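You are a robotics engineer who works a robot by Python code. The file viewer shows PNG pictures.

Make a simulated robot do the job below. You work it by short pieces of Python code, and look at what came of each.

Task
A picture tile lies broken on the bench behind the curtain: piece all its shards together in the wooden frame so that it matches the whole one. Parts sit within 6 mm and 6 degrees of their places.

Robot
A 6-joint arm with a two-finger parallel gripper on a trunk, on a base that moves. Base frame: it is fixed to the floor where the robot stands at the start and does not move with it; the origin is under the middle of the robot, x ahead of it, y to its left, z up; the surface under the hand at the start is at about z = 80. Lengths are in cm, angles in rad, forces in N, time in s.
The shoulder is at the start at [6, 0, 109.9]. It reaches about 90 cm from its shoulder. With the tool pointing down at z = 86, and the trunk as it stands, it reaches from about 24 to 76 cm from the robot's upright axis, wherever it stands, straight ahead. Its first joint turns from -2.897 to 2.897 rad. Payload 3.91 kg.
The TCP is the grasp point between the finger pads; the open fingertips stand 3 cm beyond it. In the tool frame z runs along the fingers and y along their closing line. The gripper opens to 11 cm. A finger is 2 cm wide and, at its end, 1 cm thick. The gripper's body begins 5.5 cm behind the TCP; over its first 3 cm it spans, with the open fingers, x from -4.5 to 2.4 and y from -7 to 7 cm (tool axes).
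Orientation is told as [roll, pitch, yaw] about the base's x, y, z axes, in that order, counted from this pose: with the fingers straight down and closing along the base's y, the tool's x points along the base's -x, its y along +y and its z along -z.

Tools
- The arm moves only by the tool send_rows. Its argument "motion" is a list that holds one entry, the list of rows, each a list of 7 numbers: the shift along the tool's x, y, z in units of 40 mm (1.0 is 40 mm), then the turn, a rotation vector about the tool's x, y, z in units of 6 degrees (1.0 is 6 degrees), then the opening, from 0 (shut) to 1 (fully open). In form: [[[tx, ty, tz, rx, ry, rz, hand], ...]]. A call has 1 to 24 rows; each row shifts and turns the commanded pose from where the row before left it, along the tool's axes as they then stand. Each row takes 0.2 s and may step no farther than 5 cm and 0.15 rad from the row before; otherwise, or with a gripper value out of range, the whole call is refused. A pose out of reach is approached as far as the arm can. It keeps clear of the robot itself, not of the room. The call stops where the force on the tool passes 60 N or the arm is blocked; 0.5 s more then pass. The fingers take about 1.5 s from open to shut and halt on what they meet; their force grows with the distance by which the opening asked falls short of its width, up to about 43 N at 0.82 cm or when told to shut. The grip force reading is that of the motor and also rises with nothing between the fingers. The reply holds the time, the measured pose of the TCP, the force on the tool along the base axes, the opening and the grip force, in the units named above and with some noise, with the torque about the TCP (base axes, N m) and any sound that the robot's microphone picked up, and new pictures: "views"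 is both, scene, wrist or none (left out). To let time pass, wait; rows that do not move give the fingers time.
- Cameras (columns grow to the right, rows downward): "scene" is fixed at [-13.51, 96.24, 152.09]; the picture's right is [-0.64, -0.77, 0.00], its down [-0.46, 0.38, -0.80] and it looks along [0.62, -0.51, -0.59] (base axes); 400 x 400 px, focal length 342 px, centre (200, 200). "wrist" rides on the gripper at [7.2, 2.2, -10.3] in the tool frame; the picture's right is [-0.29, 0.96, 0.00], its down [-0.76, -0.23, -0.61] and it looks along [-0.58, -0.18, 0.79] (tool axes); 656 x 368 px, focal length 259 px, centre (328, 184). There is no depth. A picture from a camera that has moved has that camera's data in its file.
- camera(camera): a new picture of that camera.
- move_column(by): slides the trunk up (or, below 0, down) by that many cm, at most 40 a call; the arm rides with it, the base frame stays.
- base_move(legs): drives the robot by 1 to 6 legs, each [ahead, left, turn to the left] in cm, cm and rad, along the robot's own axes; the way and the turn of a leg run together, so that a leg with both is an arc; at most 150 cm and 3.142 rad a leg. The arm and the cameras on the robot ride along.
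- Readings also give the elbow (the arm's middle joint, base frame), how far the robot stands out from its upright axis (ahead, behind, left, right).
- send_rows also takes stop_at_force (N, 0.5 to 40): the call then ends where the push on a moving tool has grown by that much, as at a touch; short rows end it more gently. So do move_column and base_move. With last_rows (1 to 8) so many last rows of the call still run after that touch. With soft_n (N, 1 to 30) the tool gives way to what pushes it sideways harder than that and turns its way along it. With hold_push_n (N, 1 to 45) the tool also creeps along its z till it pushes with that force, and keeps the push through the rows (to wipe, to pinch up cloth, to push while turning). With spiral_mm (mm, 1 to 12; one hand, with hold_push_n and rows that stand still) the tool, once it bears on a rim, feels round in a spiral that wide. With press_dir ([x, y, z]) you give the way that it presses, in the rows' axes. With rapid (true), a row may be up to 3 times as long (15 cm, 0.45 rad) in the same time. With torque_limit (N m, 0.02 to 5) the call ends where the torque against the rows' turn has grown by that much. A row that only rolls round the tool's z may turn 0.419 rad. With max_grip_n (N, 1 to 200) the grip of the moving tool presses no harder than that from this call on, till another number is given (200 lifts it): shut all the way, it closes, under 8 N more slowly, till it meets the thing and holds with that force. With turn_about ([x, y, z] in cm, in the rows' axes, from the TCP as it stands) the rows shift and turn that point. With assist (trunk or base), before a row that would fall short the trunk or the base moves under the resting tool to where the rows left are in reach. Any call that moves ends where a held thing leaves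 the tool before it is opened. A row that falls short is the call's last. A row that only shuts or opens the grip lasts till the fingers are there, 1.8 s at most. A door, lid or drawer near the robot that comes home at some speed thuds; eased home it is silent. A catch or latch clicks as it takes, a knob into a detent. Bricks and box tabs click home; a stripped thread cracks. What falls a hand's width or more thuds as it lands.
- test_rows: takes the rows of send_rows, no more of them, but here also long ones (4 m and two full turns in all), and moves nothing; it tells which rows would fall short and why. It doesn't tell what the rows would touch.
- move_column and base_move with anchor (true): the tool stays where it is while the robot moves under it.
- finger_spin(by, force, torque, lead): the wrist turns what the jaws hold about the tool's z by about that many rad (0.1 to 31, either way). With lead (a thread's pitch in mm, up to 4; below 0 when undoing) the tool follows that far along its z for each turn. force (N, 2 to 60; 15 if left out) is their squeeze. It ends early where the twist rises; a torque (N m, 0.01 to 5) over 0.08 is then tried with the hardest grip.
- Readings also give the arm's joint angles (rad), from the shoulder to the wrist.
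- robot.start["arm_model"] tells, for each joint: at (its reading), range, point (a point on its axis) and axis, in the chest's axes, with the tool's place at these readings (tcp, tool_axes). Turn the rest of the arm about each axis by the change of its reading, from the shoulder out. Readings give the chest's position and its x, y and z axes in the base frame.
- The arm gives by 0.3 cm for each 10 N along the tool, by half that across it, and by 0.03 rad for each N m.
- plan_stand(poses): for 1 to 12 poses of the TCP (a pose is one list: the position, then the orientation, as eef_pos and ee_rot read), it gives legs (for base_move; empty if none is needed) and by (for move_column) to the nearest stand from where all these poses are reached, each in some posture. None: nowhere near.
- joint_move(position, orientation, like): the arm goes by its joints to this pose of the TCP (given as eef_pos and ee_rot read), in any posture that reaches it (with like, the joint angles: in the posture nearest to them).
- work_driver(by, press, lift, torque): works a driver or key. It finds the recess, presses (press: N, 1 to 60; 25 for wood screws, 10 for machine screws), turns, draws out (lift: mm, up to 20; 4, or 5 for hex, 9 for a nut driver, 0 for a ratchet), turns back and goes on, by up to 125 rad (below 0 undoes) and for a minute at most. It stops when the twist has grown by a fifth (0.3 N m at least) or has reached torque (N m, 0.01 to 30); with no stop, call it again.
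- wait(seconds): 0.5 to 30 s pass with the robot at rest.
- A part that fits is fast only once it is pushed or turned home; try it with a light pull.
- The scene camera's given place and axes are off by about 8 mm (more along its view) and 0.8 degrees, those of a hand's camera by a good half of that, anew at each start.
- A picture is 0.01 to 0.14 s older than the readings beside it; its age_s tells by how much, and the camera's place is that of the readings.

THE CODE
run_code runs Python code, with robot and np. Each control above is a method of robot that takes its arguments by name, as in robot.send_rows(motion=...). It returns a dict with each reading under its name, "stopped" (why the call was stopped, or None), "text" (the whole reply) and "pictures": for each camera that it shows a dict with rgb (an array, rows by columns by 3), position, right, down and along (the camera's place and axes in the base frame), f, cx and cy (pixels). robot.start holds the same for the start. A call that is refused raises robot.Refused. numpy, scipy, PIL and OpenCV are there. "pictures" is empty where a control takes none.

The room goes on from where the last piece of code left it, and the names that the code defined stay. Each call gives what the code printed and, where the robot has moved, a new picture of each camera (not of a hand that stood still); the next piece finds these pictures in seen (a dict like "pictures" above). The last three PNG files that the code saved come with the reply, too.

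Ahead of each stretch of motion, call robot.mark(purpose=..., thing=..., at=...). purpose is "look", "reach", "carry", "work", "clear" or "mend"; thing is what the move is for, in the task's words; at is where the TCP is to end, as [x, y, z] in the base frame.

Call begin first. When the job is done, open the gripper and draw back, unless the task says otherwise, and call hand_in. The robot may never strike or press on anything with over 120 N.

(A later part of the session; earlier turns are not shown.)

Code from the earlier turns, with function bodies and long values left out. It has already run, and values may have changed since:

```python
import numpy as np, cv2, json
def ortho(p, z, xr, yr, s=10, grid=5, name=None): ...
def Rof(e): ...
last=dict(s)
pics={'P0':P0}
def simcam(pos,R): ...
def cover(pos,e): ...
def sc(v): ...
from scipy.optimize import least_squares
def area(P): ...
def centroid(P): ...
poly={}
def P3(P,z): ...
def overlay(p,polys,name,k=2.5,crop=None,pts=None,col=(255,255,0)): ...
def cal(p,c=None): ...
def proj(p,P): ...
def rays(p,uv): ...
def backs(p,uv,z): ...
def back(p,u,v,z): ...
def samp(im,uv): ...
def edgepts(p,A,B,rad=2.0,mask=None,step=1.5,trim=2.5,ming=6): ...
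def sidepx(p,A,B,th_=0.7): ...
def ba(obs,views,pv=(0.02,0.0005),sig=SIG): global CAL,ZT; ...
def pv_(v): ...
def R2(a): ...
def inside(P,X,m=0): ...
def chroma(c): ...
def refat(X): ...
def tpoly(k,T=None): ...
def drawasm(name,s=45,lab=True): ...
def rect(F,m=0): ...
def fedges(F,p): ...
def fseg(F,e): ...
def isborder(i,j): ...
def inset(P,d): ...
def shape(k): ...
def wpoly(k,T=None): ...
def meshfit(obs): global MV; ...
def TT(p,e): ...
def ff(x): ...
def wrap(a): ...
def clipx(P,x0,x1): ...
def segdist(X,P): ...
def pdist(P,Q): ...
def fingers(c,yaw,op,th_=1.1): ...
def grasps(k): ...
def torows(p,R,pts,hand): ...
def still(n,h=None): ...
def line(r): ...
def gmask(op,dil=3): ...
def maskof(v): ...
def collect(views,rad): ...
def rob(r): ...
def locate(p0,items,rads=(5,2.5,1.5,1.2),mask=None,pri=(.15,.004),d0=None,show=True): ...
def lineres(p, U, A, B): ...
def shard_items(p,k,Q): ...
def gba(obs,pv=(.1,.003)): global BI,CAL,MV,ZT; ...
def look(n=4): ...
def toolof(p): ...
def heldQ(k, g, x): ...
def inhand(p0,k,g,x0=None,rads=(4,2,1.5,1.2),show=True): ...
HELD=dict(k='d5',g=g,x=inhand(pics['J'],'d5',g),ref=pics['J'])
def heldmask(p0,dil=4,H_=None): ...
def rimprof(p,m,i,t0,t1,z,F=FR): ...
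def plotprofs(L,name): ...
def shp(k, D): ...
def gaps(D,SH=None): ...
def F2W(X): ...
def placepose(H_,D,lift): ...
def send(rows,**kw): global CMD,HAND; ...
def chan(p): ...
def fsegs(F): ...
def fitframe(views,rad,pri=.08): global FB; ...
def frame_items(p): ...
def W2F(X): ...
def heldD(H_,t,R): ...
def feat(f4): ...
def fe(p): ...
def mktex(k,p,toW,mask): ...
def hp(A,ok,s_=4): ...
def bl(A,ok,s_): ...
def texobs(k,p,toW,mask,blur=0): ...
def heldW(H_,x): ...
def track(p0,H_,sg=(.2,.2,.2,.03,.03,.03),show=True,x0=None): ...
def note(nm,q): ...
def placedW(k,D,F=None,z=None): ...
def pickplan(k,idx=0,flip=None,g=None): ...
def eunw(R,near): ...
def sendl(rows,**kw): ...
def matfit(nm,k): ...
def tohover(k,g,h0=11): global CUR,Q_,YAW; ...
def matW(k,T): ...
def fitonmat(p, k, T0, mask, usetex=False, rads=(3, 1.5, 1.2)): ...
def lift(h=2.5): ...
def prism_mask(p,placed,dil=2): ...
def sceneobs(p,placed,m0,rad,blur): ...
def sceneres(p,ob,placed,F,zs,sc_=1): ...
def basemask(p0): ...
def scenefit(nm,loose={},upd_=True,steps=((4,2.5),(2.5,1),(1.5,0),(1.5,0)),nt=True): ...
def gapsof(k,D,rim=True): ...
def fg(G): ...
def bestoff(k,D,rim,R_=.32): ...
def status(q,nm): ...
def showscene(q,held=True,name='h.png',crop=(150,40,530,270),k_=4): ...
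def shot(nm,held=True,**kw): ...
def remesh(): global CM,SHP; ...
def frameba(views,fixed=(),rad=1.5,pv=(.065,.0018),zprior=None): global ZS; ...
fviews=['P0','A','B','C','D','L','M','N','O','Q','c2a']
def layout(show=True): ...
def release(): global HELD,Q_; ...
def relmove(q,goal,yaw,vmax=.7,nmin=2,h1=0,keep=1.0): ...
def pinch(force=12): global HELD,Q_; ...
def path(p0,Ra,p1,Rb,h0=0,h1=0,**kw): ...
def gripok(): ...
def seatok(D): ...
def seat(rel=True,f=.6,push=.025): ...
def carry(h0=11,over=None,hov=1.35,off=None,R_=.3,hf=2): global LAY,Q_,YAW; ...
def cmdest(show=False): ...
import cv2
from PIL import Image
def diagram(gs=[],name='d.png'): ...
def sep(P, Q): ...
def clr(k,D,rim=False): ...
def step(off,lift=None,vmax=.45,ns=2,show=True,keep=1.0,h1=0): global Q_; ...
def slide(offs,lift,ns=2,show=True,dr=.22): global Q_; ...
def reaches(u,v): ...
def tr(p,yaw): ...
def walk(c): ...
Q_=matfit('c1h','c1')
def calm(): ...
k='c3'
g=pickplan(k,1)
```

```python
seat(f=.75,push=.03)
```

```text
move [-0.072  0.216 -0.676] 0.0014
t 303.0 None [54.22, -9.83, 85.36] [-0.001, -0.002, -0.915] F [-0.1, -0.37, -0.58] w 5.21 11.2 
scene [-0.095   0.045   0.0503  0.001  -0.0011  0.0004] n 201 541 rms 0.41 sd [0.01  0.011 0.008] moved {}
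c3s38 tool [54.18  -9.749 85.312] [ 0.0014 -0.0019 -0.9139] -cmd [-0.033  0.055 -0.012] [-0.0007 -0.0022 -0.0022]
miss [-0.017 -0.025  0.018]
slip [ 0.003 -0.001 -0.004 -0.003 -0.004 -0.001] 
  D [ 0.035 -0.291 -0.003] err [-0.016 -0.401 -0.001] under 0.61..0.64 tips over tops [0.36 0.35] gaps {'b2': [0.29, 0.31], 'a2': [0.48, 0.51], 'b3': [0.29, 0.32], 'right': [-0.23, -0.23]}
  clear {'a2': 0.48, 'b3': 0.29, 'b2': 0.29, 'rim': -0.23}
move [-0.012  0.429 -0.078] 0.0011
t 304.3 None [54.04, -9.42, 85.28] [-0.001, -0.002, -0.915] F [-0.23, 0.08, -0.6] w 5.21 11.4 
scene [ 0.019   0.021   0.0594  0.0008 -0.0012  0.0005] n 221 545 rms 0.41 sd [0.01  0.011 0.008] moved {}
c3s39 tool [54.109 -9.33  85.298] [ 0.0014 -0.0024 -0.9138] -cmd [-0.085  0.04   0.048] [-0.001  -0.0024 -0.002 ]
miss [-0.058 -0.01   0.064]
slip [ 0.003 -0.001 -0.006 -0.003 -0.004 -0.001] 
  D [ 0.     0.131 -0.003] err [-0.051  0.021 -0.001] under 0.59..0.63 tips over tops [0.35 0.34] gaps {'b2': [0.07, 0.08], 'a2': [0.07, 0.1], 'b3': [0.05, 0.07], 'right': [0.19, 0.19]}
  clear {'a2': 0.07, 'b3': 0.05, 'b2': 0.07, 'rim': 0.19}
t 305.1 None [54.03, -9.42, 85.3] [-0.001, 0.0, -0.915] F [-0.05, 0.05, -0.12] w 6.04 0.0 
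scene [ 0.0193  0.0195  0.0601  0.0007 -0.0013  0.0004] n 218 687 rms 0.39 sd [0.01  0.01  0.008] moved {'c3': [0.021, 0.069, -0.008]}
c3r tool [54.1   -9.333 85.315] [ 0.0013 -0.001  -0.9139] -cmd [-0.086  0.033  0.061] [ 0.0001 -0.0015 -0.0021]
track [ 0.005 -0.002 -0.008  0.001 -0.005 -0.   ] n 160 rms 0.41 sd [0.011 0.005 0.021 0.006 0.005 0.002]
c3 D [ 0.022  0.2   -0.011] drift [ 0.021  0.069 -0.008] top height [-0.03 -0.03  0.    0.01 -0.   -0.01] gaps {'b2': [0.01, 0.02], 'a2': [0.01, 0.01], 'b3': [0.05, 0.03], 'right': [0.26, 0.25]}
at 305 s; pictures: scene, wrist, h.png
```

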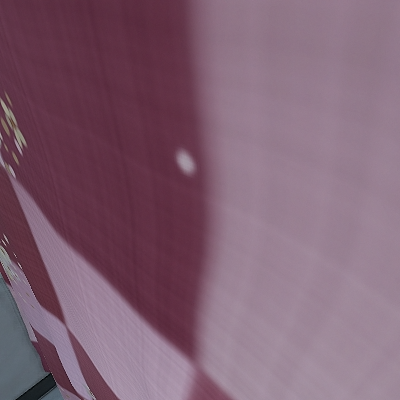

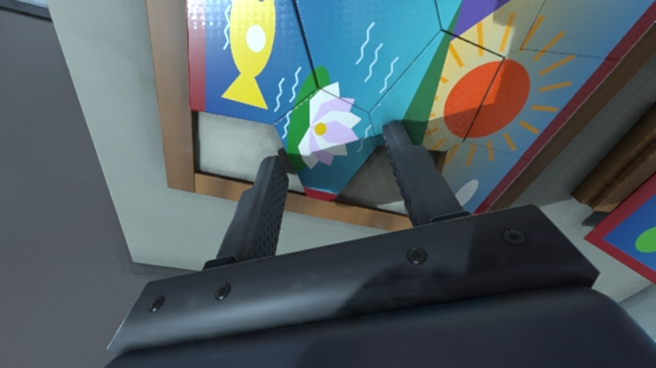

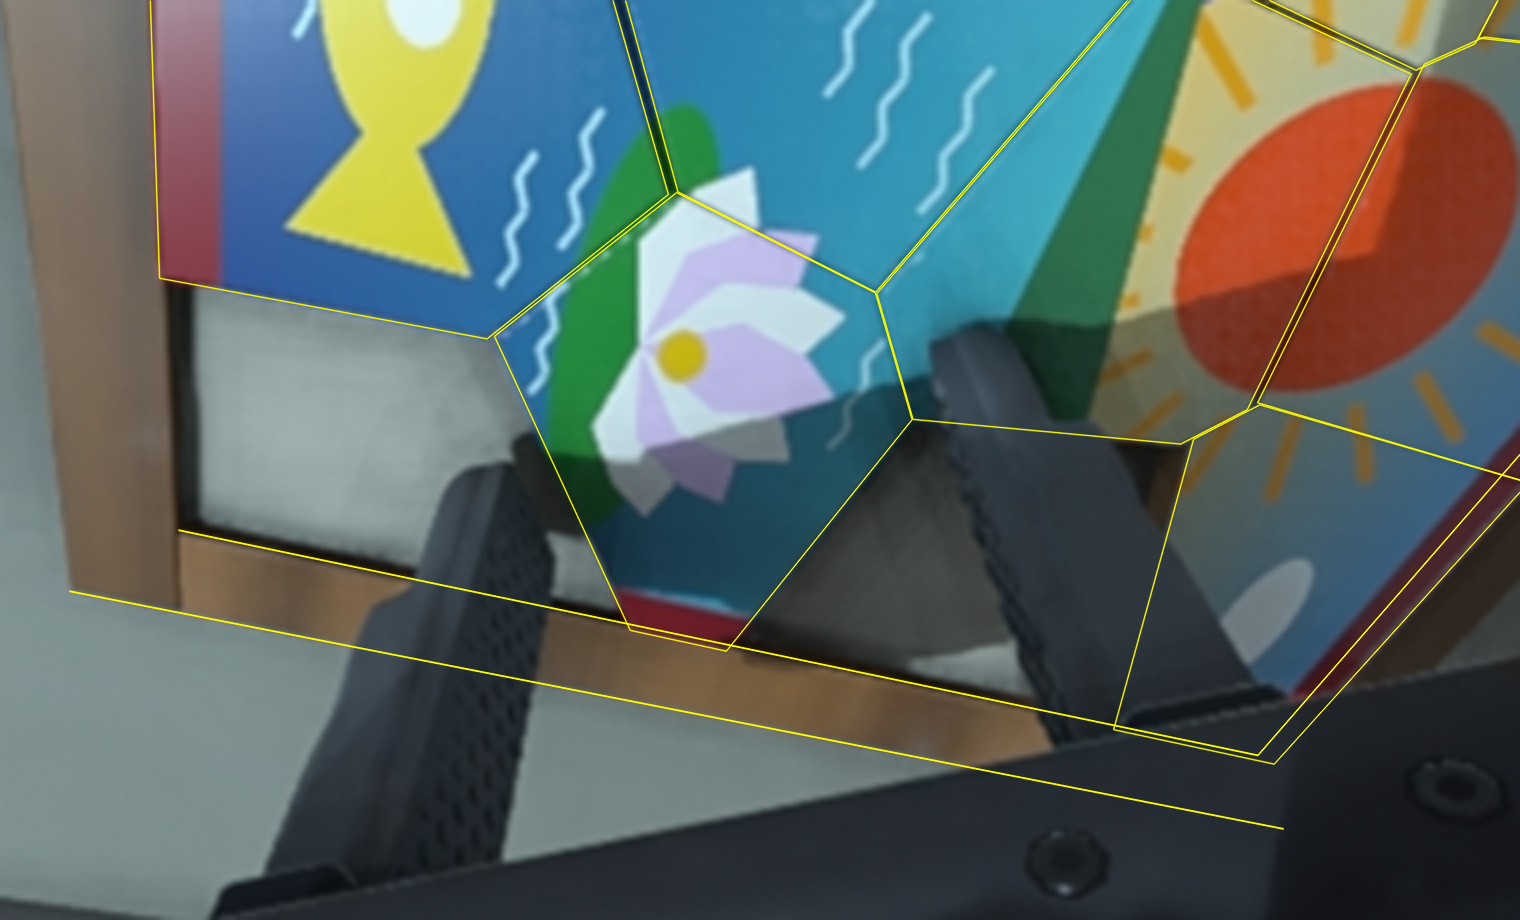

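```python
LAY=layout()
for k in ('a5','b1'): print(k,LAY[k].round(3),fg(gapsof(k,LAY[k])))
for i in range(3):
    g=pickplan('a5',i); Rr_=Rof([0,0,g['yS']]); t_=np.r_[g['cw'],83.8]
    pts_=np.array([t_+Rr_@p_ for p_ in ([7.2,2.2,-10.3],[2.4,7,-6],[2.4,-7,-6],[-4.5,7,-6],[-4.5,-7,-6])])
    print('   uv',(pts_[:,:2]@R2(.1146)).round(1).tolist())
for i in range(2): pickplan('b1',i)
print(poly['a5'].round(1))
```

```text
open joints min 0.051 med 0.106; border [9.0, 9.0, 0.14, 0.17]
a5 [ 0.037  0.121 -0.004] {'c3': [0.13, 0.16], 'd4': [0.1, 0.13], 'b2': [0.06, 0.1], 'right': [0.2, 0.17]}
b1 [ 0.116  0.127 -0.005] {'c3': [0.05, 0.08], 'b3': [0.11, 0.12], 'bot': [0.16, 0.14], 'right': [0.2, 0.17]}
a5 w 6.81 s -0.85 yS -1.15 yT -1.16 reach 46.5 66.3 clr [(30.24, 'b1')]
   uv [[45.8, 77.2], [51.9, 74.1], [38.5, 69.8], [54.0, 67.5], [40.6, 63.2]]
a5 w 6.96 s 1.15 yS -1.72 yT -1.74 reach 46.8 67.0 clr [(27.28, 'b1')]
   uv [[50.7, 75.7], [54.1, 69.9], [40.6, 73.5], [52.3, 63.2], [38.8, 66.9]]
a5 w 5.76 s 1.40 yS 0.10 yT 0.08 reach 48.7 66.3 clr [(27.35, 'b1')]
   uv [[40.6, 73.4], [45.5, 78.1], [45.3, 64.1], [52.4, 78.0], [52.2, 64.0]]
b1 w 6.13 s 0.00 yS -1.14 yT -0.91 reach 41.3 60.2 clr [(30.87, 'a5')]
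b1 w 4.60 s 0.95 yS -0.15 yT 0.08 reach 42.8 60.5 clr [(28.4, 'a5')]
[[35.5 77.9]
 [34.7 72.7]
 [41.9 73.4]
 [39.4 79. ]]
at 305 s; pictures: none, as the robot has not moved
```

```python
k='a5'; g=pickplan(k,0); tohover(k,g)
```

```text
a5 w 6.81 s -0.85 yS -1.15 yT -1.16 reach 46.5 66.3 clr [(30.24, 'b1')]
t 310.8 None [37.86, 74.4, 85.67] [-0.003, 0.0, -1.144] F [0.03, 0.17, 0.27] w 7.75 0.1 
locate [-0.0023 -0.0224 -0.0744  0.0005 -0.0003  0.0002] n 173 rms 0.259 sd [0.0094 0.011  0.0164 0.0019 0.0019 0.0014]
a5h tool [37.884 74.359 85.497] [-0.0033  0.0002 -1.1434] -cmd [ 0.18  -0.079 -0.012] [-0.0012  0.0029  0.0037]
at 311 s; pictures: scene, wrist, h.png
```

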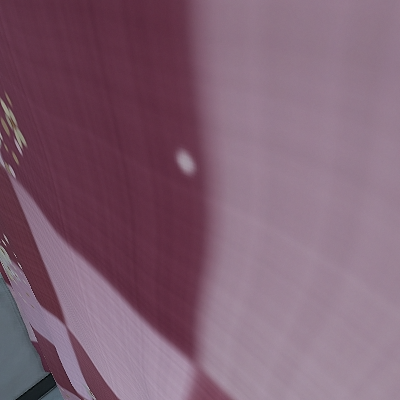

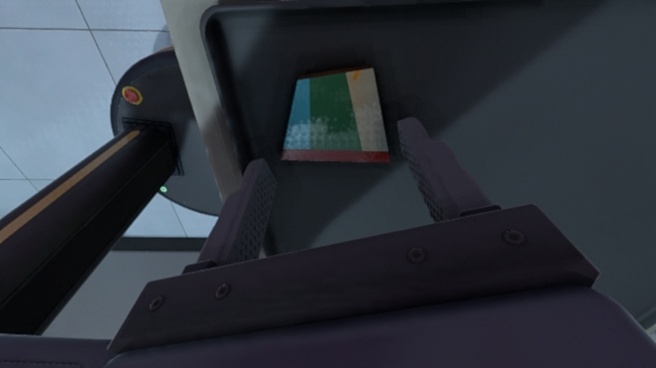

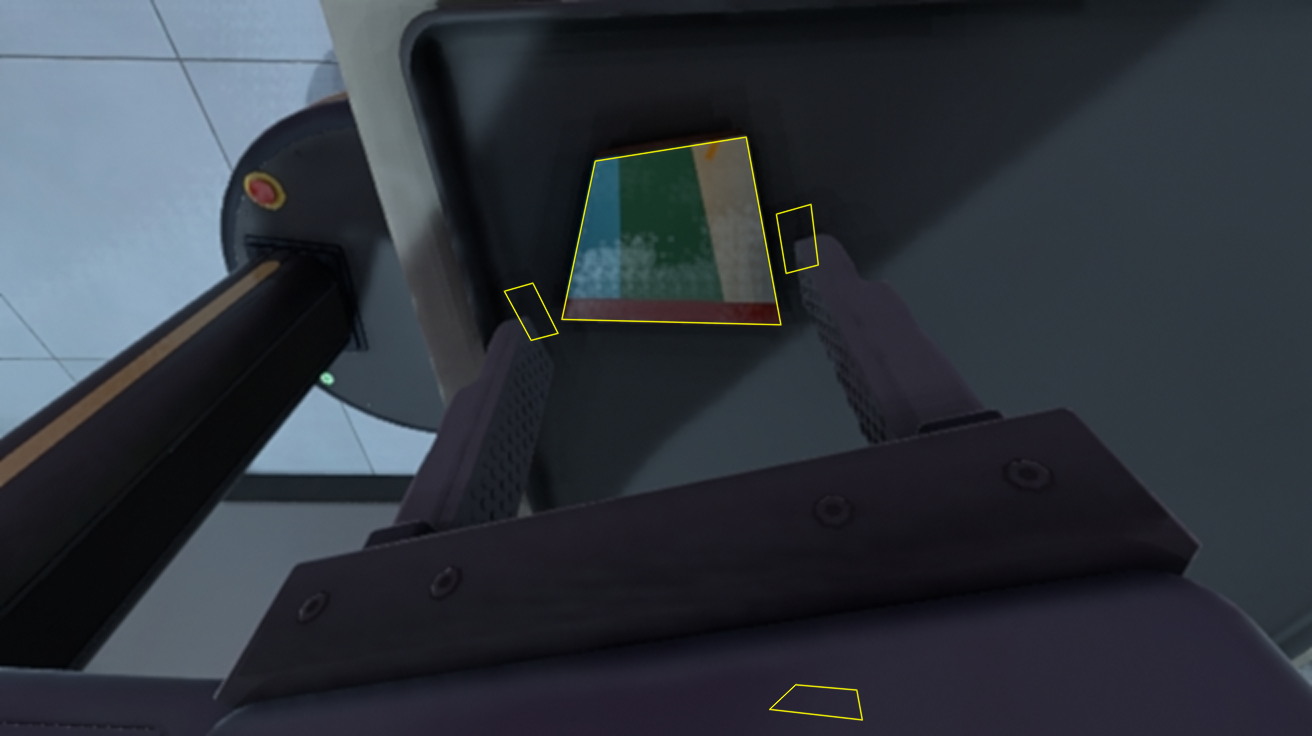

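```python
def bright(nm,crop,k_=4,gam=.5,pts=[],q=None):
    x0,y0,x1,y1=crop; a=(np.clip(pics[nm]['rgb'].astype(float)/140,0,1)**gam*255).astype(np.uint8)
    return cv2.resize(a[y0:y1,x0:x1],None,fx=k_,fy=k_,interpolation=cv2.INTER_CUBIC)
Image.fromarray(bright('a5h',(150,0,420,270),4)).save('c.png')
print([n for n in pics if n.endswith('h')])
```

```text
(p, z, xr, yr, s=10, grid=5, name=None)
['c2h', 'b4h', 'a4h', 'c5h', 'd1h', 'd2h', 'b5h', 'a3h', 'd3h', 'c4h', 'a1h', 'a2h', 'b3h', 'c1h', 'b2h', 'd4h', 'c3h', 'a5h']
at 311 s; pictures: c.png
```

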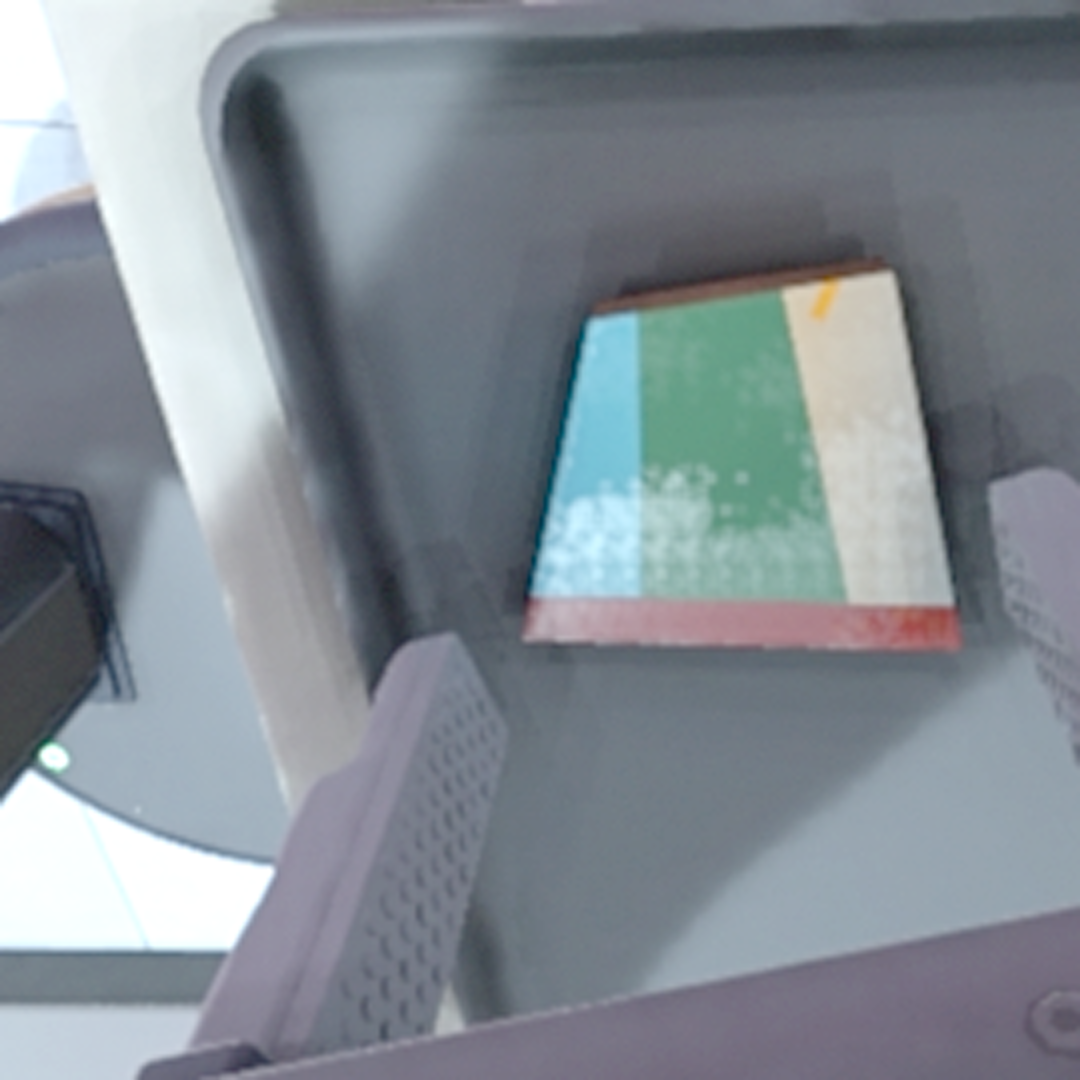

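```python
def backp(q,uv,z):
    o=least_squares(lambda x:proj(q,np.array([[x[0],x[1],z]]))[0][0]-uv,q['tool'][0][:2]); return o.x
for nm_,px_,zs_ in(('foot',[(300,190),(405,620),(510,1005)],(80.29,)),('top inner',[(228,150),(345,570)],(80.8,81.3,81.8)),('outer',[(203,100),(330,560)],(80.8,81.3,81.8))):
    for z_ in zs_: print(nm_,z_,[(backp(Q_,np.array(p_)/4+[150,0],z_)@R2(.1146)).round(2).tolist() for p_ in px_])
print([(np.array(f_)@R2(.1146)).round(2).tolist() for f_ in fingers(g['cw'],g['yS'],g['w']+.95,1)])
# the same edge from other views
for nm_,px_ in (('b2h',[(5,170),(45,380)]),('a1h',[(760,20),(1230,400)])):
    q_=cal(dict(pics[nm_]))
    for z_ in (80.8,81.3,81.8): print(nm_,z_,[(backp(q_,np.array(p_)/2,z_)@R2(.1146)).round(2).tolist() for p_ in px_])
```

```text
foot 80.29 [[40.34, 74.68], [40.65, 68.11], [41.37, 57.81]]
top inner 80.8 [[39.73, 75.2], [40.01, 69.33]]
top inner 81.3 [[39.93, 75.28], [40.2, 69.6]]
top inner 81.8 [[40.13, 75.35], [40.4, 69.87]]
outer 80.8 [[39.57, 75.74], [39.81, 69.5]]
outer 81.3 [[39.77, 75.79], [40.01, 69.77]]
outer 81.8 [[39.98, 75.85], [40.21, 70.04]]
[[[49.33, 71.77], [49.94, 69.87], [50.89, 70.17], [50.28, 72.08]], [[41.94, 69.41], [42.54, 67.5], [41.59, 67.2], [40.98, 69.11]]]
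b2h 80.8 [[41.22, 40.08], [41.38, 31.63]]
b2h 81.3 [[41.66, 40.52], [41.82, 32.35]]
b2h 81.8 [[42.1, 40.95], [42.25, 33.08]]
a1h 80.8 [[41.91, 34.38], [41.54, 56.87]]
a1h 81.3 [[41.93, 34.3], [41.57, 56.02]]
a1h 81.8 [[41.95, 34.21], [41.61, 55.17]]
at 311 s; pictures: none, as the robot has not moved
```

```python
pinch(13)
def blend(w=.7):
    x=HELD['x'].copy(); x[:3]+=w*(HELD['x0'][:3]-x[:3]); HELD['x']=x; print('held now',x.round(3),'depth',round(3+x[2],2))
blend()
if gripok() and np.abs(last['mean force']).max()<1.5: carry(R_=.9,hf=1.35)
```

```text
on mat shift [-0.  0. -0.] rms 0.18
t 313.2 None [37.52, 74.53, 83.76] [-0.003, -0.001, -1.154] F [0.03, 0.1, 0.16] w 6.73 11.9 
no neighbours need at least one array to concatenate
a5g tool [37.498 74.545 83.722] [-0.0028 -0.0018 -1.1535] -cmd [-0.073  0.066 -0.059] [-0.0026  0.0018 -0.0027]
miss [-0.175  0.111 -0.074]
on mat shift [-0.188 -0.001 -0.006] rms 0.34
held [ 0.088 -0.055 -2.616  0.003  0.002  0.001] depth 0.38 w model 6.81
track [-0.031  0.002  0.047 -0.002  0.004 -0.002] n 87 rms 0.46 sd [0.017 0.006 0.027 0.005 0.006 0.002]
held now [ 0.066 -0.054 -2.583  0.003  0.002  0.001] depth 0.42
open joints min 0.051 med 0.106; border [9.0, 9.0, 0.14, 0.17]
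target [ 0.037  0.121 -0.004] {'c3': [0.13, 0.16], 'd4': [0.1, 0.13], 'b2': [0.06, 0.1], 'right': [0.2, 0.17]} inside [0. 0. 0.] 0.06 over rim [-0.01 -0.9   0.  ] 0.35 True
t 319.4 None [58.68, -12.9, 86.0] [-0.002, 0.0, -1.171] F [0.03, -0.2, -0.45] w 6.73 12.1 
scene [ 0.0759  0.0459 -0.0326 -0.0004 -0.0015  0.0006] n 187 248 rms 0.4 sd [0.014 0.013 0.013] moved {'b3': [-0.002, 0.044, -0.0]}
a5a tool [ 58.796 -12.766  85.958] [-0.0001 -0.0017 -1.1694] -cmd [ 0.031 -0.087  0.064] [-0.0016 -0.0006 -0.0026]
slip [ 0.012 -0.003  0.009 -0.013 -0.    -0.001] 
  D [ 0.044 -1.218 -0.007] err [ 0.007 -1.339 -0.003] under 1.41..1.43 tips over tops [1. 1.] gaps {'c3': [0.49, 0.51], 'd4': [0.51, 0.53], 'b2': [1.39, 1.41], 'right': [-1.13, -1.18]}
at 319 s; pictures: scene, wrist, h.png
```

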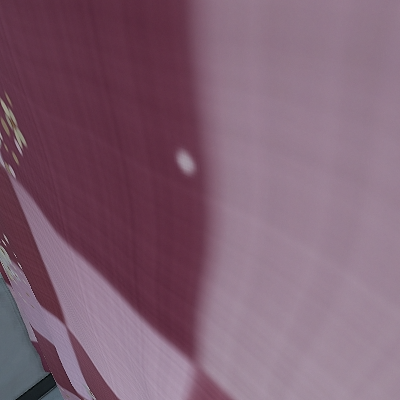

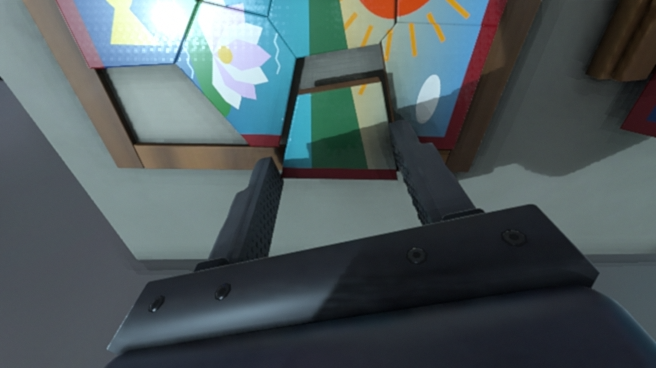

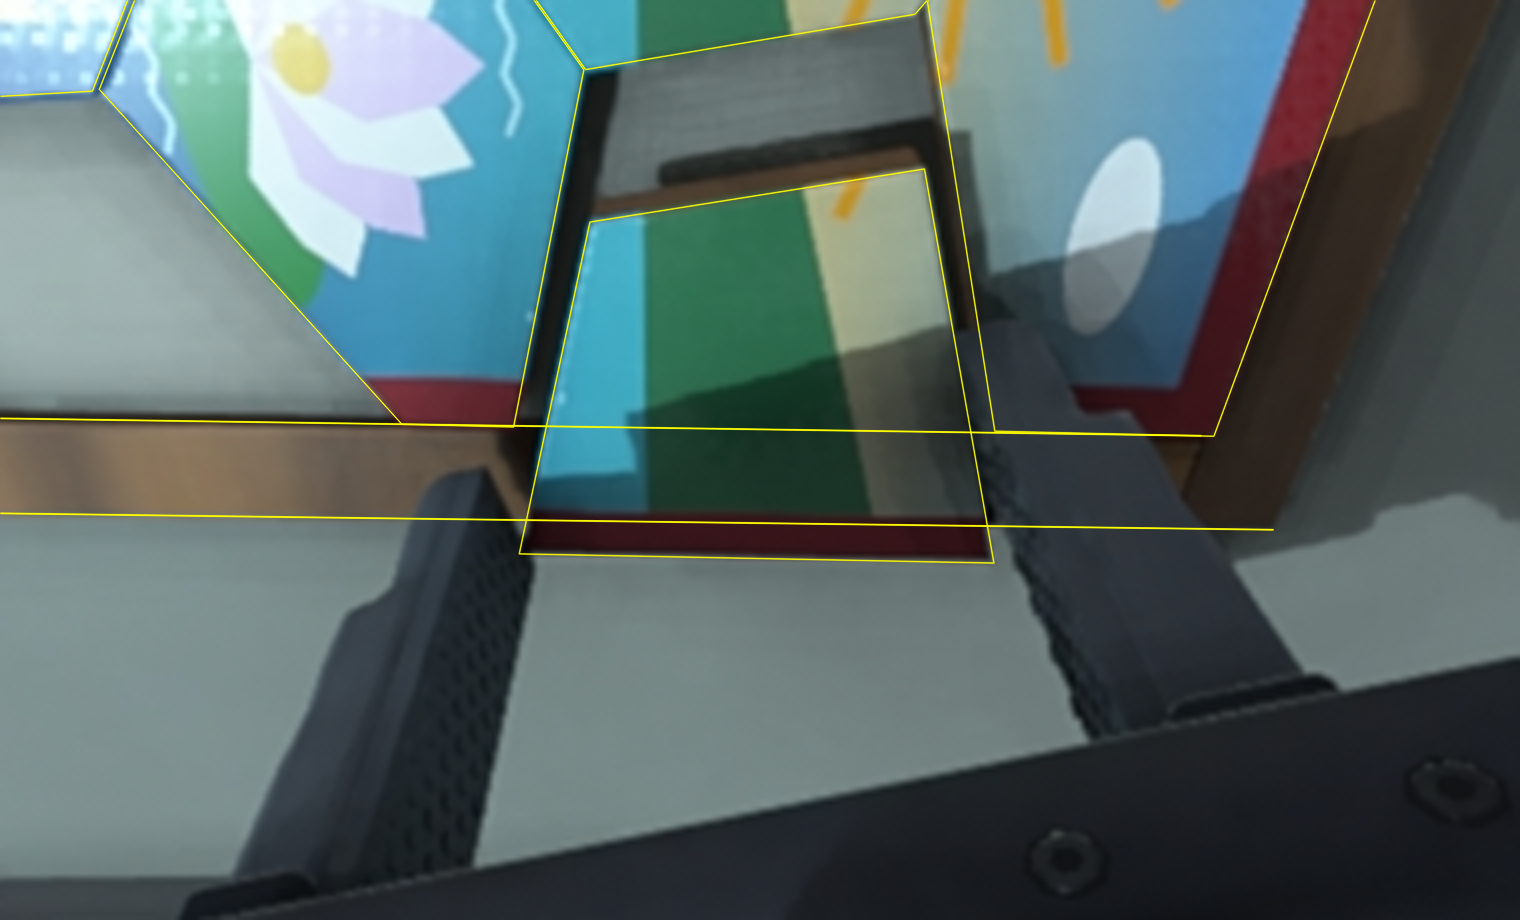

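```python
D=step([0,-.8,0],lift=.62,keep=.75,show=False)
if calm() and min(clr('a5',D).values())>.12:
    D=slide([[0,.04,0]],.6,dr=.28); print(calm(),seatok(D))
else: showscene(Q_)
```

```text
move [-0.048  0.531 -0.798] 0.0029
t 320.7 None [58.57, -12.21, 85.17] [-0.001, -0.001, -1.16] F [0.2, 0.13, -0.18] w 6.73 11.6 
scene [ 0.029  -0.0114  0.0141 -0.0005  0.0005 -0.0003] n 216 277 rms 0.41 sd [0.013 0.012 0.012] moved {}
a5s40 tool [ 58.647 -12.217  85.149] [-0.0008 -0.0016 -1.16  ] -cmd [-0.073 -0.044  0.034] [-0.0017  0.0001  0.0038]
miss [-0.101  0.018 -0.011]
slip [ 0.01  -0.004  0.01  -0.013  0.    -0.001] 
  D [-0.07  -0.655  0.003] err [-0.106 -0.776  0.006] under 0.60..0.62 tips over tops [0.19 0.19] gaps {'c3': [0.21, 0.28], 'd4': [0.41, 0.49], 'b2': [0.8, 0.85], 'right': [-0.6, -0.58]}
  clear {'d4': 0.42, 'c3': 0.21, 'rim': -0.6}
t 321.8 None [58.54, -11.44, 85.24] [-0.002, 0.002, -1.171] F [-0.18, -0.03, -0.49] w 6.73 12.0 
scene [ 0.0556  0.0195  0.0042 -0.0009 -0.0007  0.0002] n 226 316 rms 0.4 sd [0.012 0.012 0.011] moved {}
a5s41 tool [ 58.62  -11.38   85.159] [-0.0015  0.0002 -1.1701] -cmd [-0.122 -0.024  0.049] [-0.0003  0.0014  0.0002]
miss [-0.057  0.018  0.019]
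slip [ 0.011 -0.005  0.009 -0.014 -0.001 -0.002] 
  D [-0.02   0.181 -0.008] err [-0.057  0.06  -0.004] under 0.61..0.63 tips over tops [0.2  0.21] gaps {'c3': [0.06, 0.07], 'd4': [0.13, 0.15], 'b2': [0.01, 0.03], 'right': [0.27, 0.22]}
  clear {'b2': 0.01, 'd4': 0.13, 'c3': 0.06, 'rim': 0.22}
True True
at 322 s; pictures: scene, wrist, h.png
```

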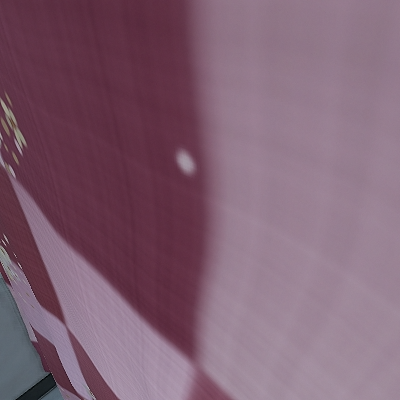

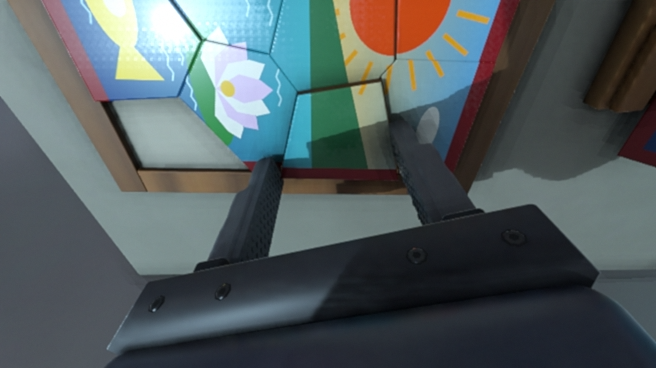

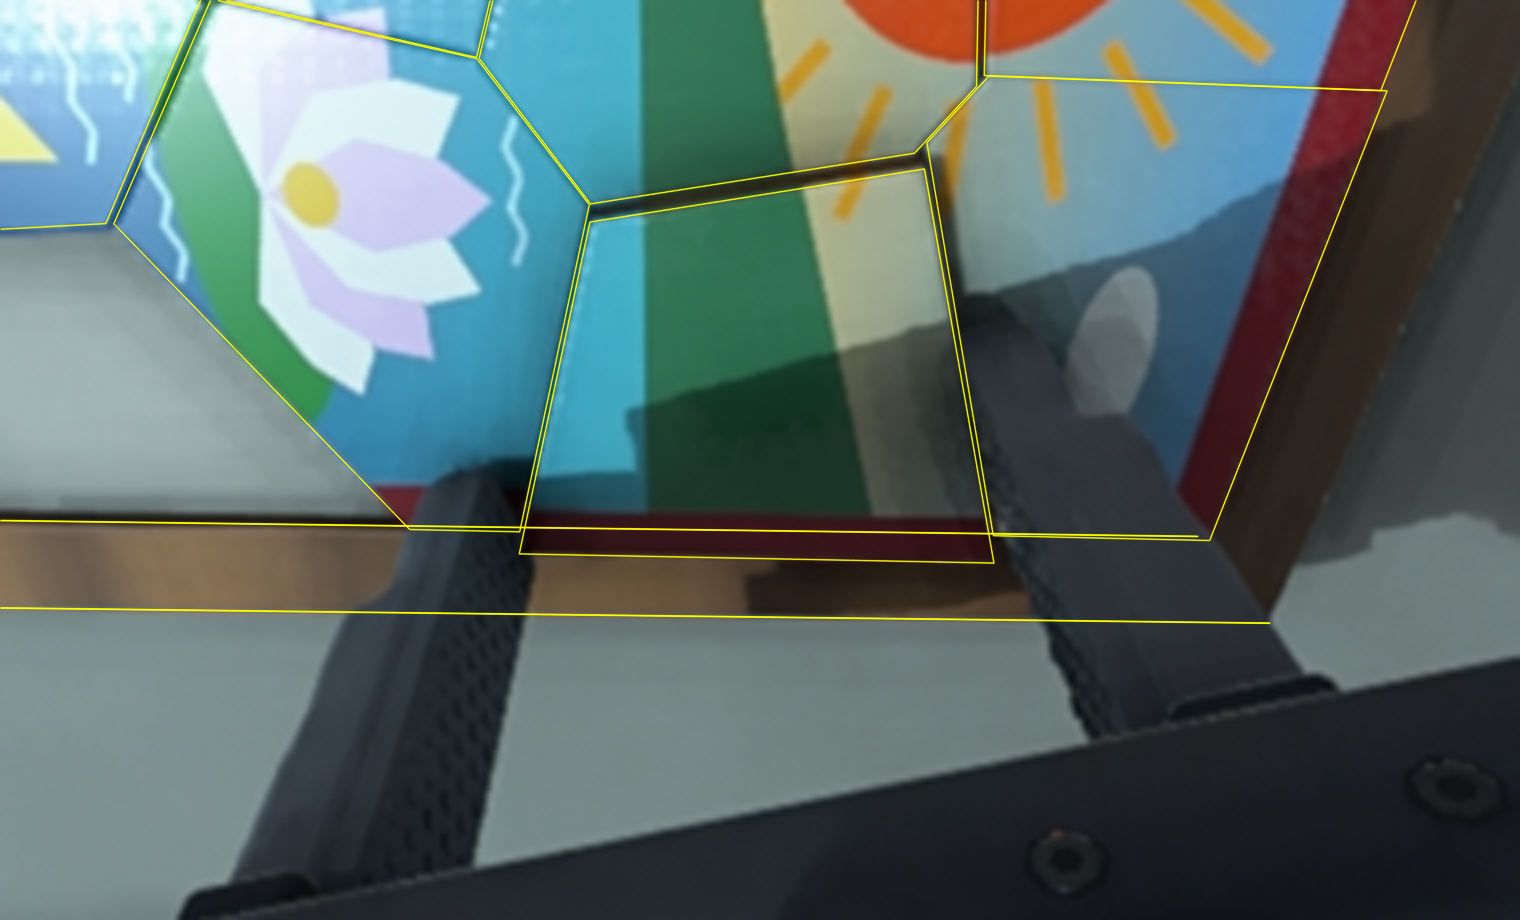

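```python
fviews.append(CUR['nm']); release()
LAY=layout(); print(LAY['b1'].round(3),fg(gapsof('b1',LAY['b1'])))
```

```text
t 322.6 None [58.55, -11.45, 85.24] [-0.002, 0.002, -1.171] F [0.06, 0.04, -0.35] w 7.54 0.1 
scene [ 0.0526  0.0209  0.0104 -0.0008 -0.0005  0.0001] n 239 387 rms 0.39 sd [0.012 0.011 0.01 ] moved {'a5': [-0.025, -0.1, 0.01]}
a5r tool [ 58.623 -11.385  85.167] [-0.0019  0.0008 -1.1701] -cmd [-0.111 -0.027  0.054] [0.0001 0.0019 0.0002]
track [-0.002 -0.005 -0.    -0.009  0.001 -0.003] n 82 rms 0.38 sd [0.019 0.005 0.031 0.006 0.009 0.003]
a5 D [-0.045  0.081  0.002] drift [-0.025 -0.1    0.01 ] top height [ 0.01  0.03 -0.03 -0.03] gaps {'c3': [0.05, 0.11], 'd4': [0.15, 0.23], 'b2': [0.08, 0.14], 'right': [0.13, 0.15]}
open joints min 0.054 med 0.121; border [9.0, 9.0, 0.14, 0.17]
[ 0.115  0.137 -0.005] {'c3': [0.05, 0.07], 'b3': [0.17, 0.17], 'bot': [0.16, 0.14], 'right': [0.21, 0.17]}
at 323 s; pictures: scene, wrist, h.png
```

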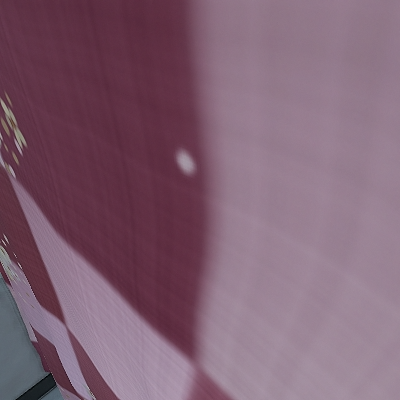

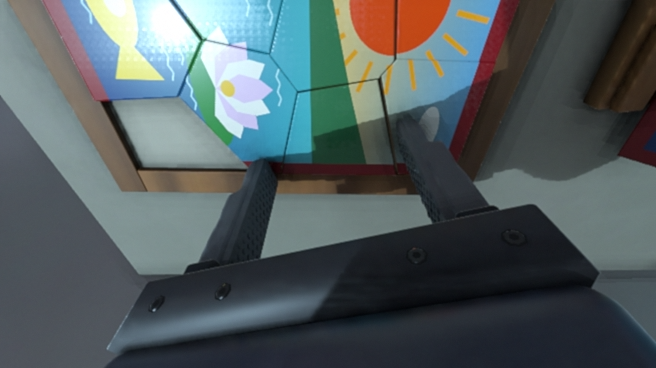

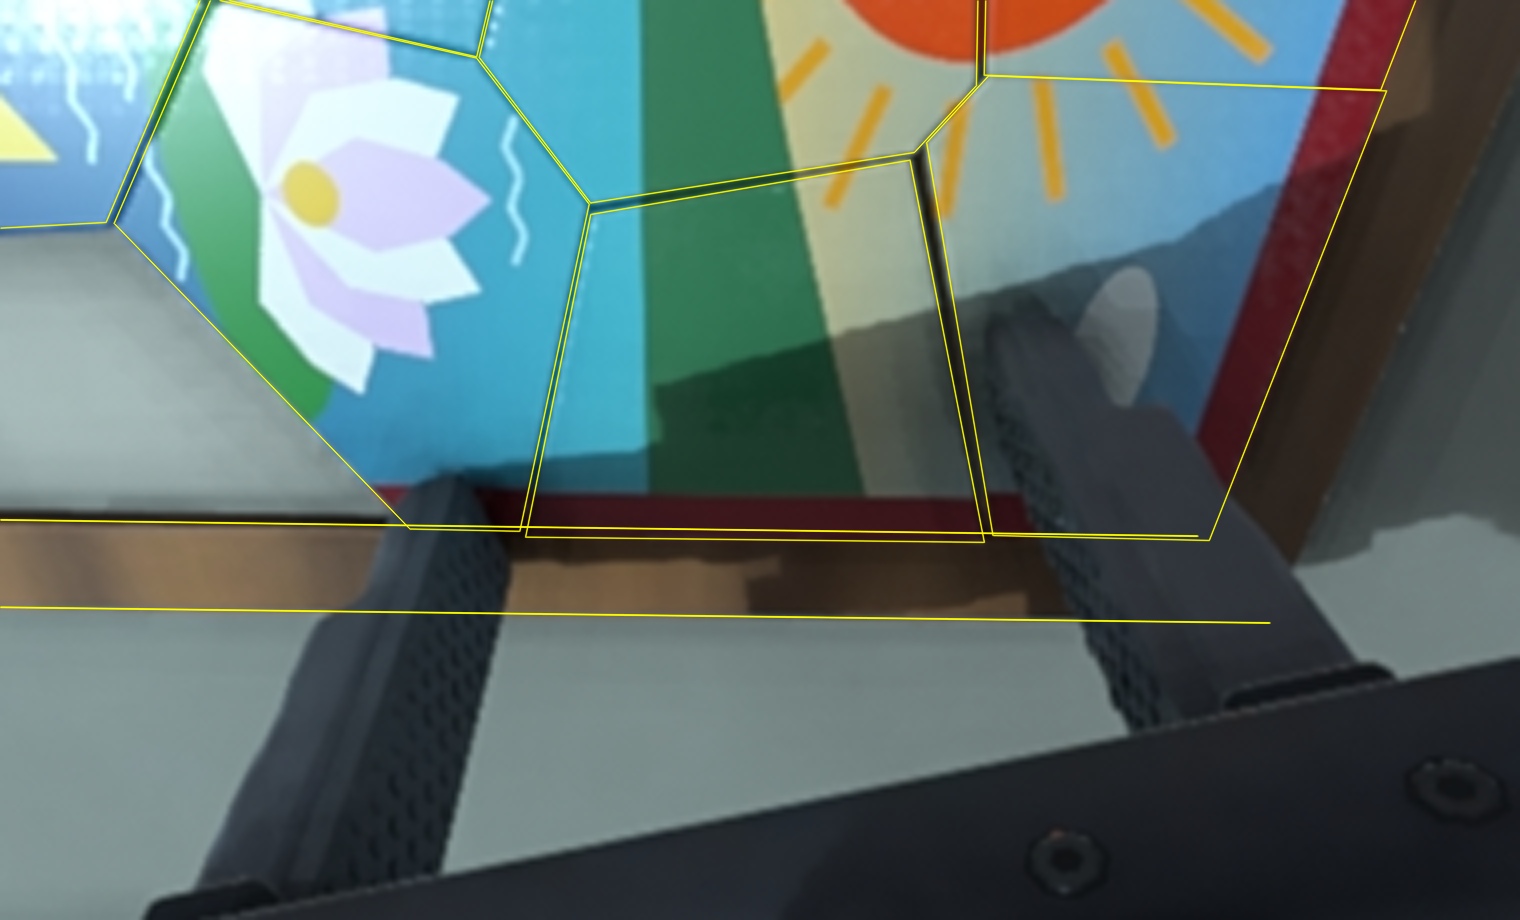

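```python
g=pickplan('b1',0); ims=[]
for nm_ in ('b3h','c1h0','a1h'):
    q_=cal(dict(pics[nm_])); q_['rgb']=(np.clip(q_['rgb'].astype(float)/160,0,1)**.6*255).astype(np.uint8)
    im_=ortho(q_,80.78,(44,62),(35,50),s=36,grid=5).copy()
    for f_ in list(fingers(g['cw'],g['yS'],g['w']+.95,1))+[poly['b1']]:
        f_=np.array(f_); cv2.polylines(im_,[np.int32(np.c_[(50-f_[:,1])*36,(62-f_[:,0])*36])],True,(255,255,0),1,cv2.LINE_AA)
    ims.append(im_)
Image.fromarray(np.hstack(ims)).save('c.png')
```

```text
b1 w 6.13 s 0.00 yS -1.14 yT -0.91 reach 41.3 60.1 clr []
at 323 s; pictures: c.png
```

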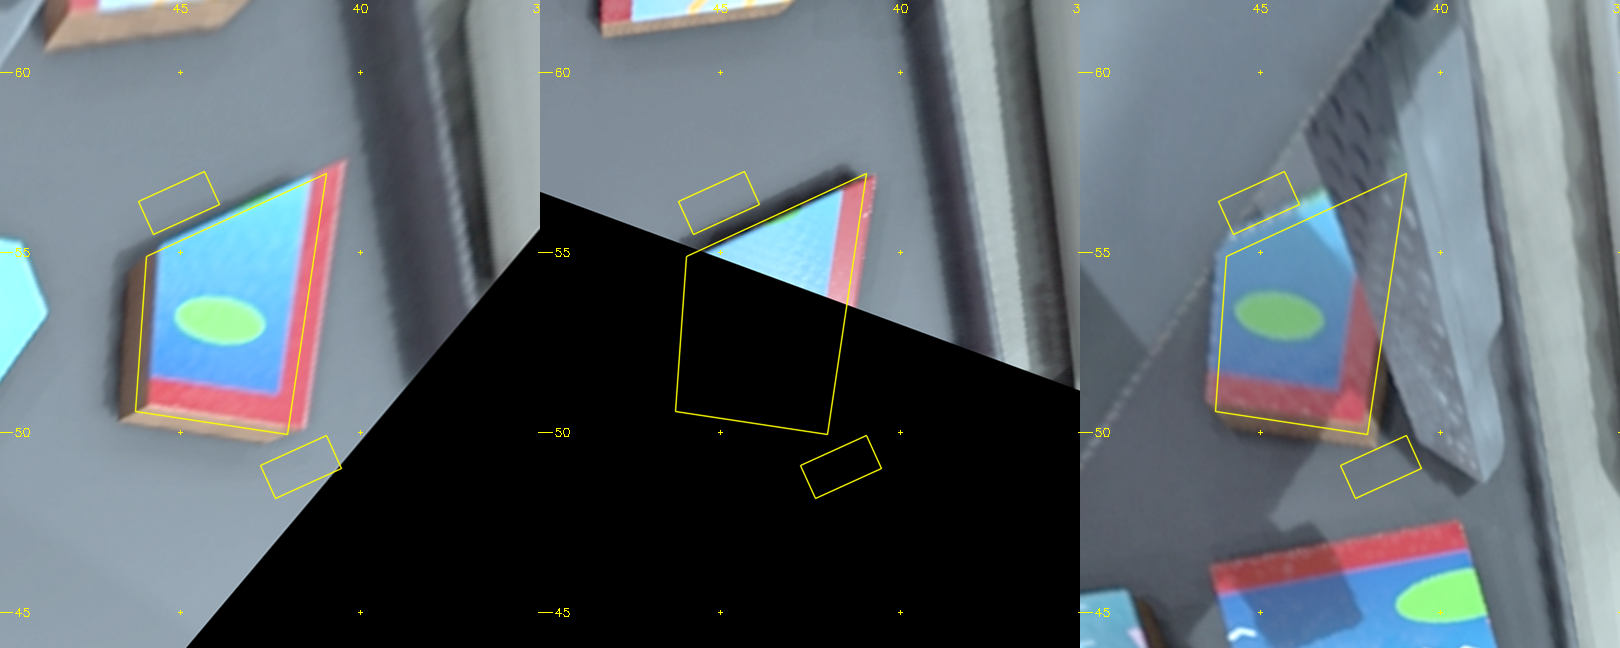

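```python
k='b1'; g=pickplan(k,0); tohover(k,g)
```

```text
b1 w 6.13 s 0.00 yS -1.14 yT -0.91 reach 41.3 60.1 clr []
t 327.1 None [52.36, 43.16, 85.47] [0.002, 0.0, -1.14] F [0.23, -0.11, -0.31] w 7.09 0.0 
locate [0.1407 0.1655 0.0127 0.     0.0001 0.0002] n 153 rms 0.243 sd [0.0163 0.0228 0.037  0.002  0.0019 0.0017]
b1h tool [52.598 43.406 85.448] [ 0.0025 -0.0012 -1.1378] -cmd [-0.092  0.035 -0.064] [-0.0001 -0.0027  0.0002]
at 327 s; pictures: scene, wrist, h.png
```

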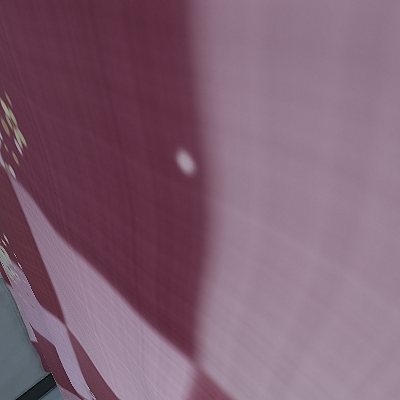

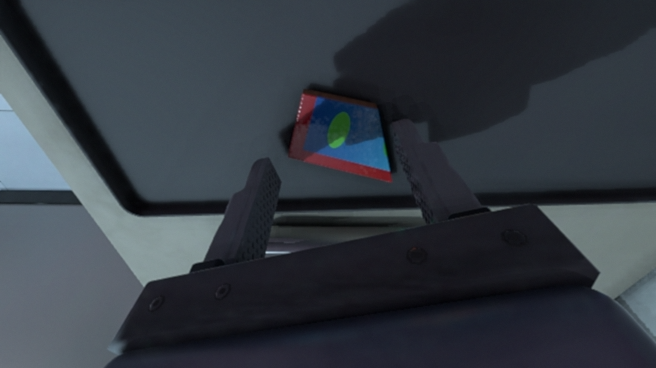

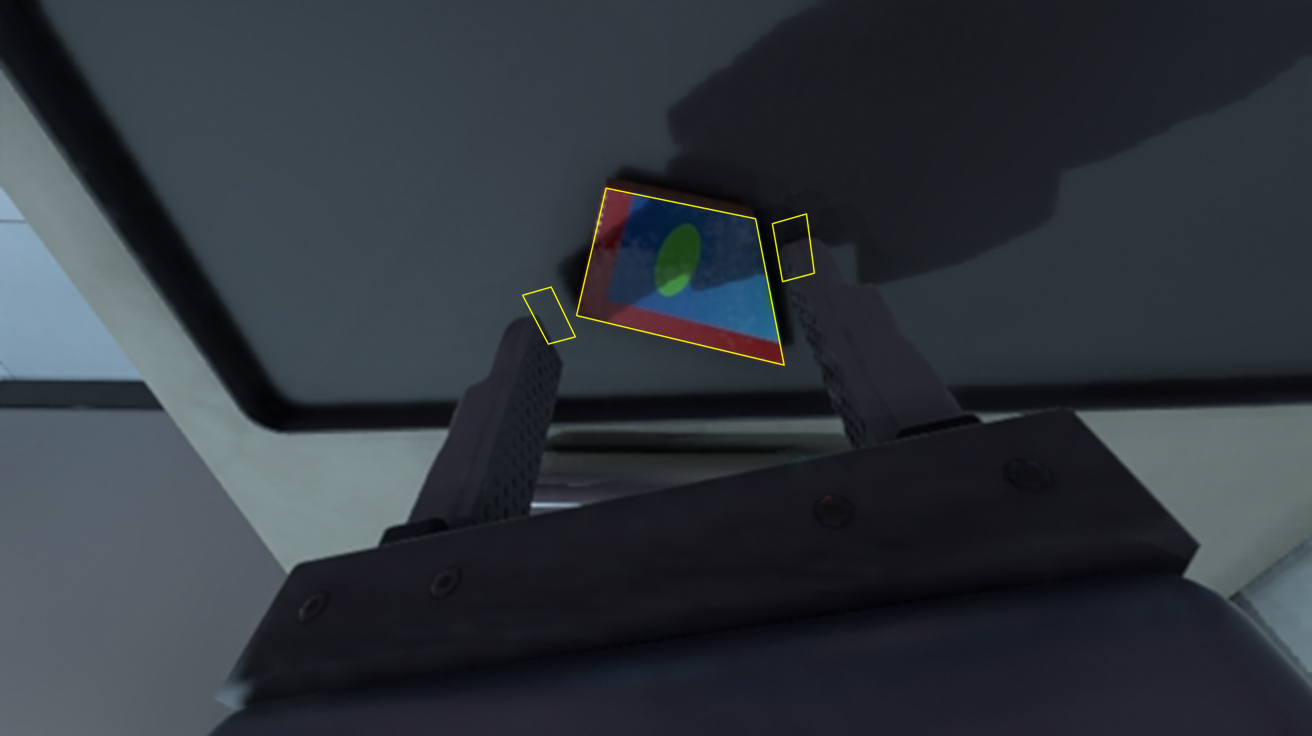

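```python
pinch(); blend()
if gripok(): carry(h0=12.5,R_=.4,hf=1.7,over=True)
```

```text
on mat shift [-0.011  0.006  0.   ] rms 0.21
t 329.3 None [52.65, 43.07, 83.75] [0.0, 0.0, -1.14] F [0.01, 0.36, 0.34] w 6.08 8.7 
no neighbours need at least one array to concatenate
b1g tool [52.64 43.17 83.76] [-0.0008 -0.0012 -1.1393] -cmd [-0.07  -0.135 -0.059] [-0.0014  0.0003 -0.0016]
miss [-0.04  -0.169 -0.036]
on mat shift [-0.113 -0.146 -0.007] rms 0.32
held [-0.058 -0.054 -2.654  0.001  0.001 -0.005] depth 0.35 w model 6.13
track [-0.    -0.003  0.001 -0.001  0.004 -0.001] n 106 rms 0.41 sd [0.024 0.009 0.04  0.007 0.006 0.004]
held now [-0.059 -0.056 -2.653  0.001  0.001 -0.005] depth 0.35
open joints min 0.054 med 0.121; border [9.0, 9.0, 0.14, 0.17]
target [ 0.115  0.137 -0.005] {'c3': [0.05, 0.07], 'b3': [0.17, 0.17], 'bot': [0.16, 0.14], 'right': [0.21, 0.17]} inside [-0.03 -0.04  0.  ] 0.1 over rim [-0.29 -0.28  0.  ] 0.4 True
t 333.9 None [48.16, -12.58, 86.05] [0.001, 0.0, -0.908] F [0.1, 0.01, -0.4] w 6.08 8.1 
scene [ 0.1706  0.0406  0.0139 -0.0002 -0.0012 -0.0016] n 92 659 rms 0.42 sd [0.01  0.017 0.018] moved {'b3': [0.008, -0.06, 0.001]}
b1a tool [ 48.344 -12.542  85.976] [ 0.0015 -0.0013 -0.9096] -cmd [-0.15   0.008  0.014] [ 0.     -0.002  -0.0032]
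slip [-0.005  0.003  0.018  0.004  0.005  0.002] 
  D [-0.555 -0.322 -0.009] err [-0.67  -0.459 -0.003] under 1.36..1.37 tips over tops [1.02 1.01] gaps {'c3': [0.88, 0.88], 'b3': [0.52, 0.51], 'bot': [-0.5, -0.54], 'right': [-0.23, -0.3]}
at 334 s; pictures: scene, wrist, h.png
```

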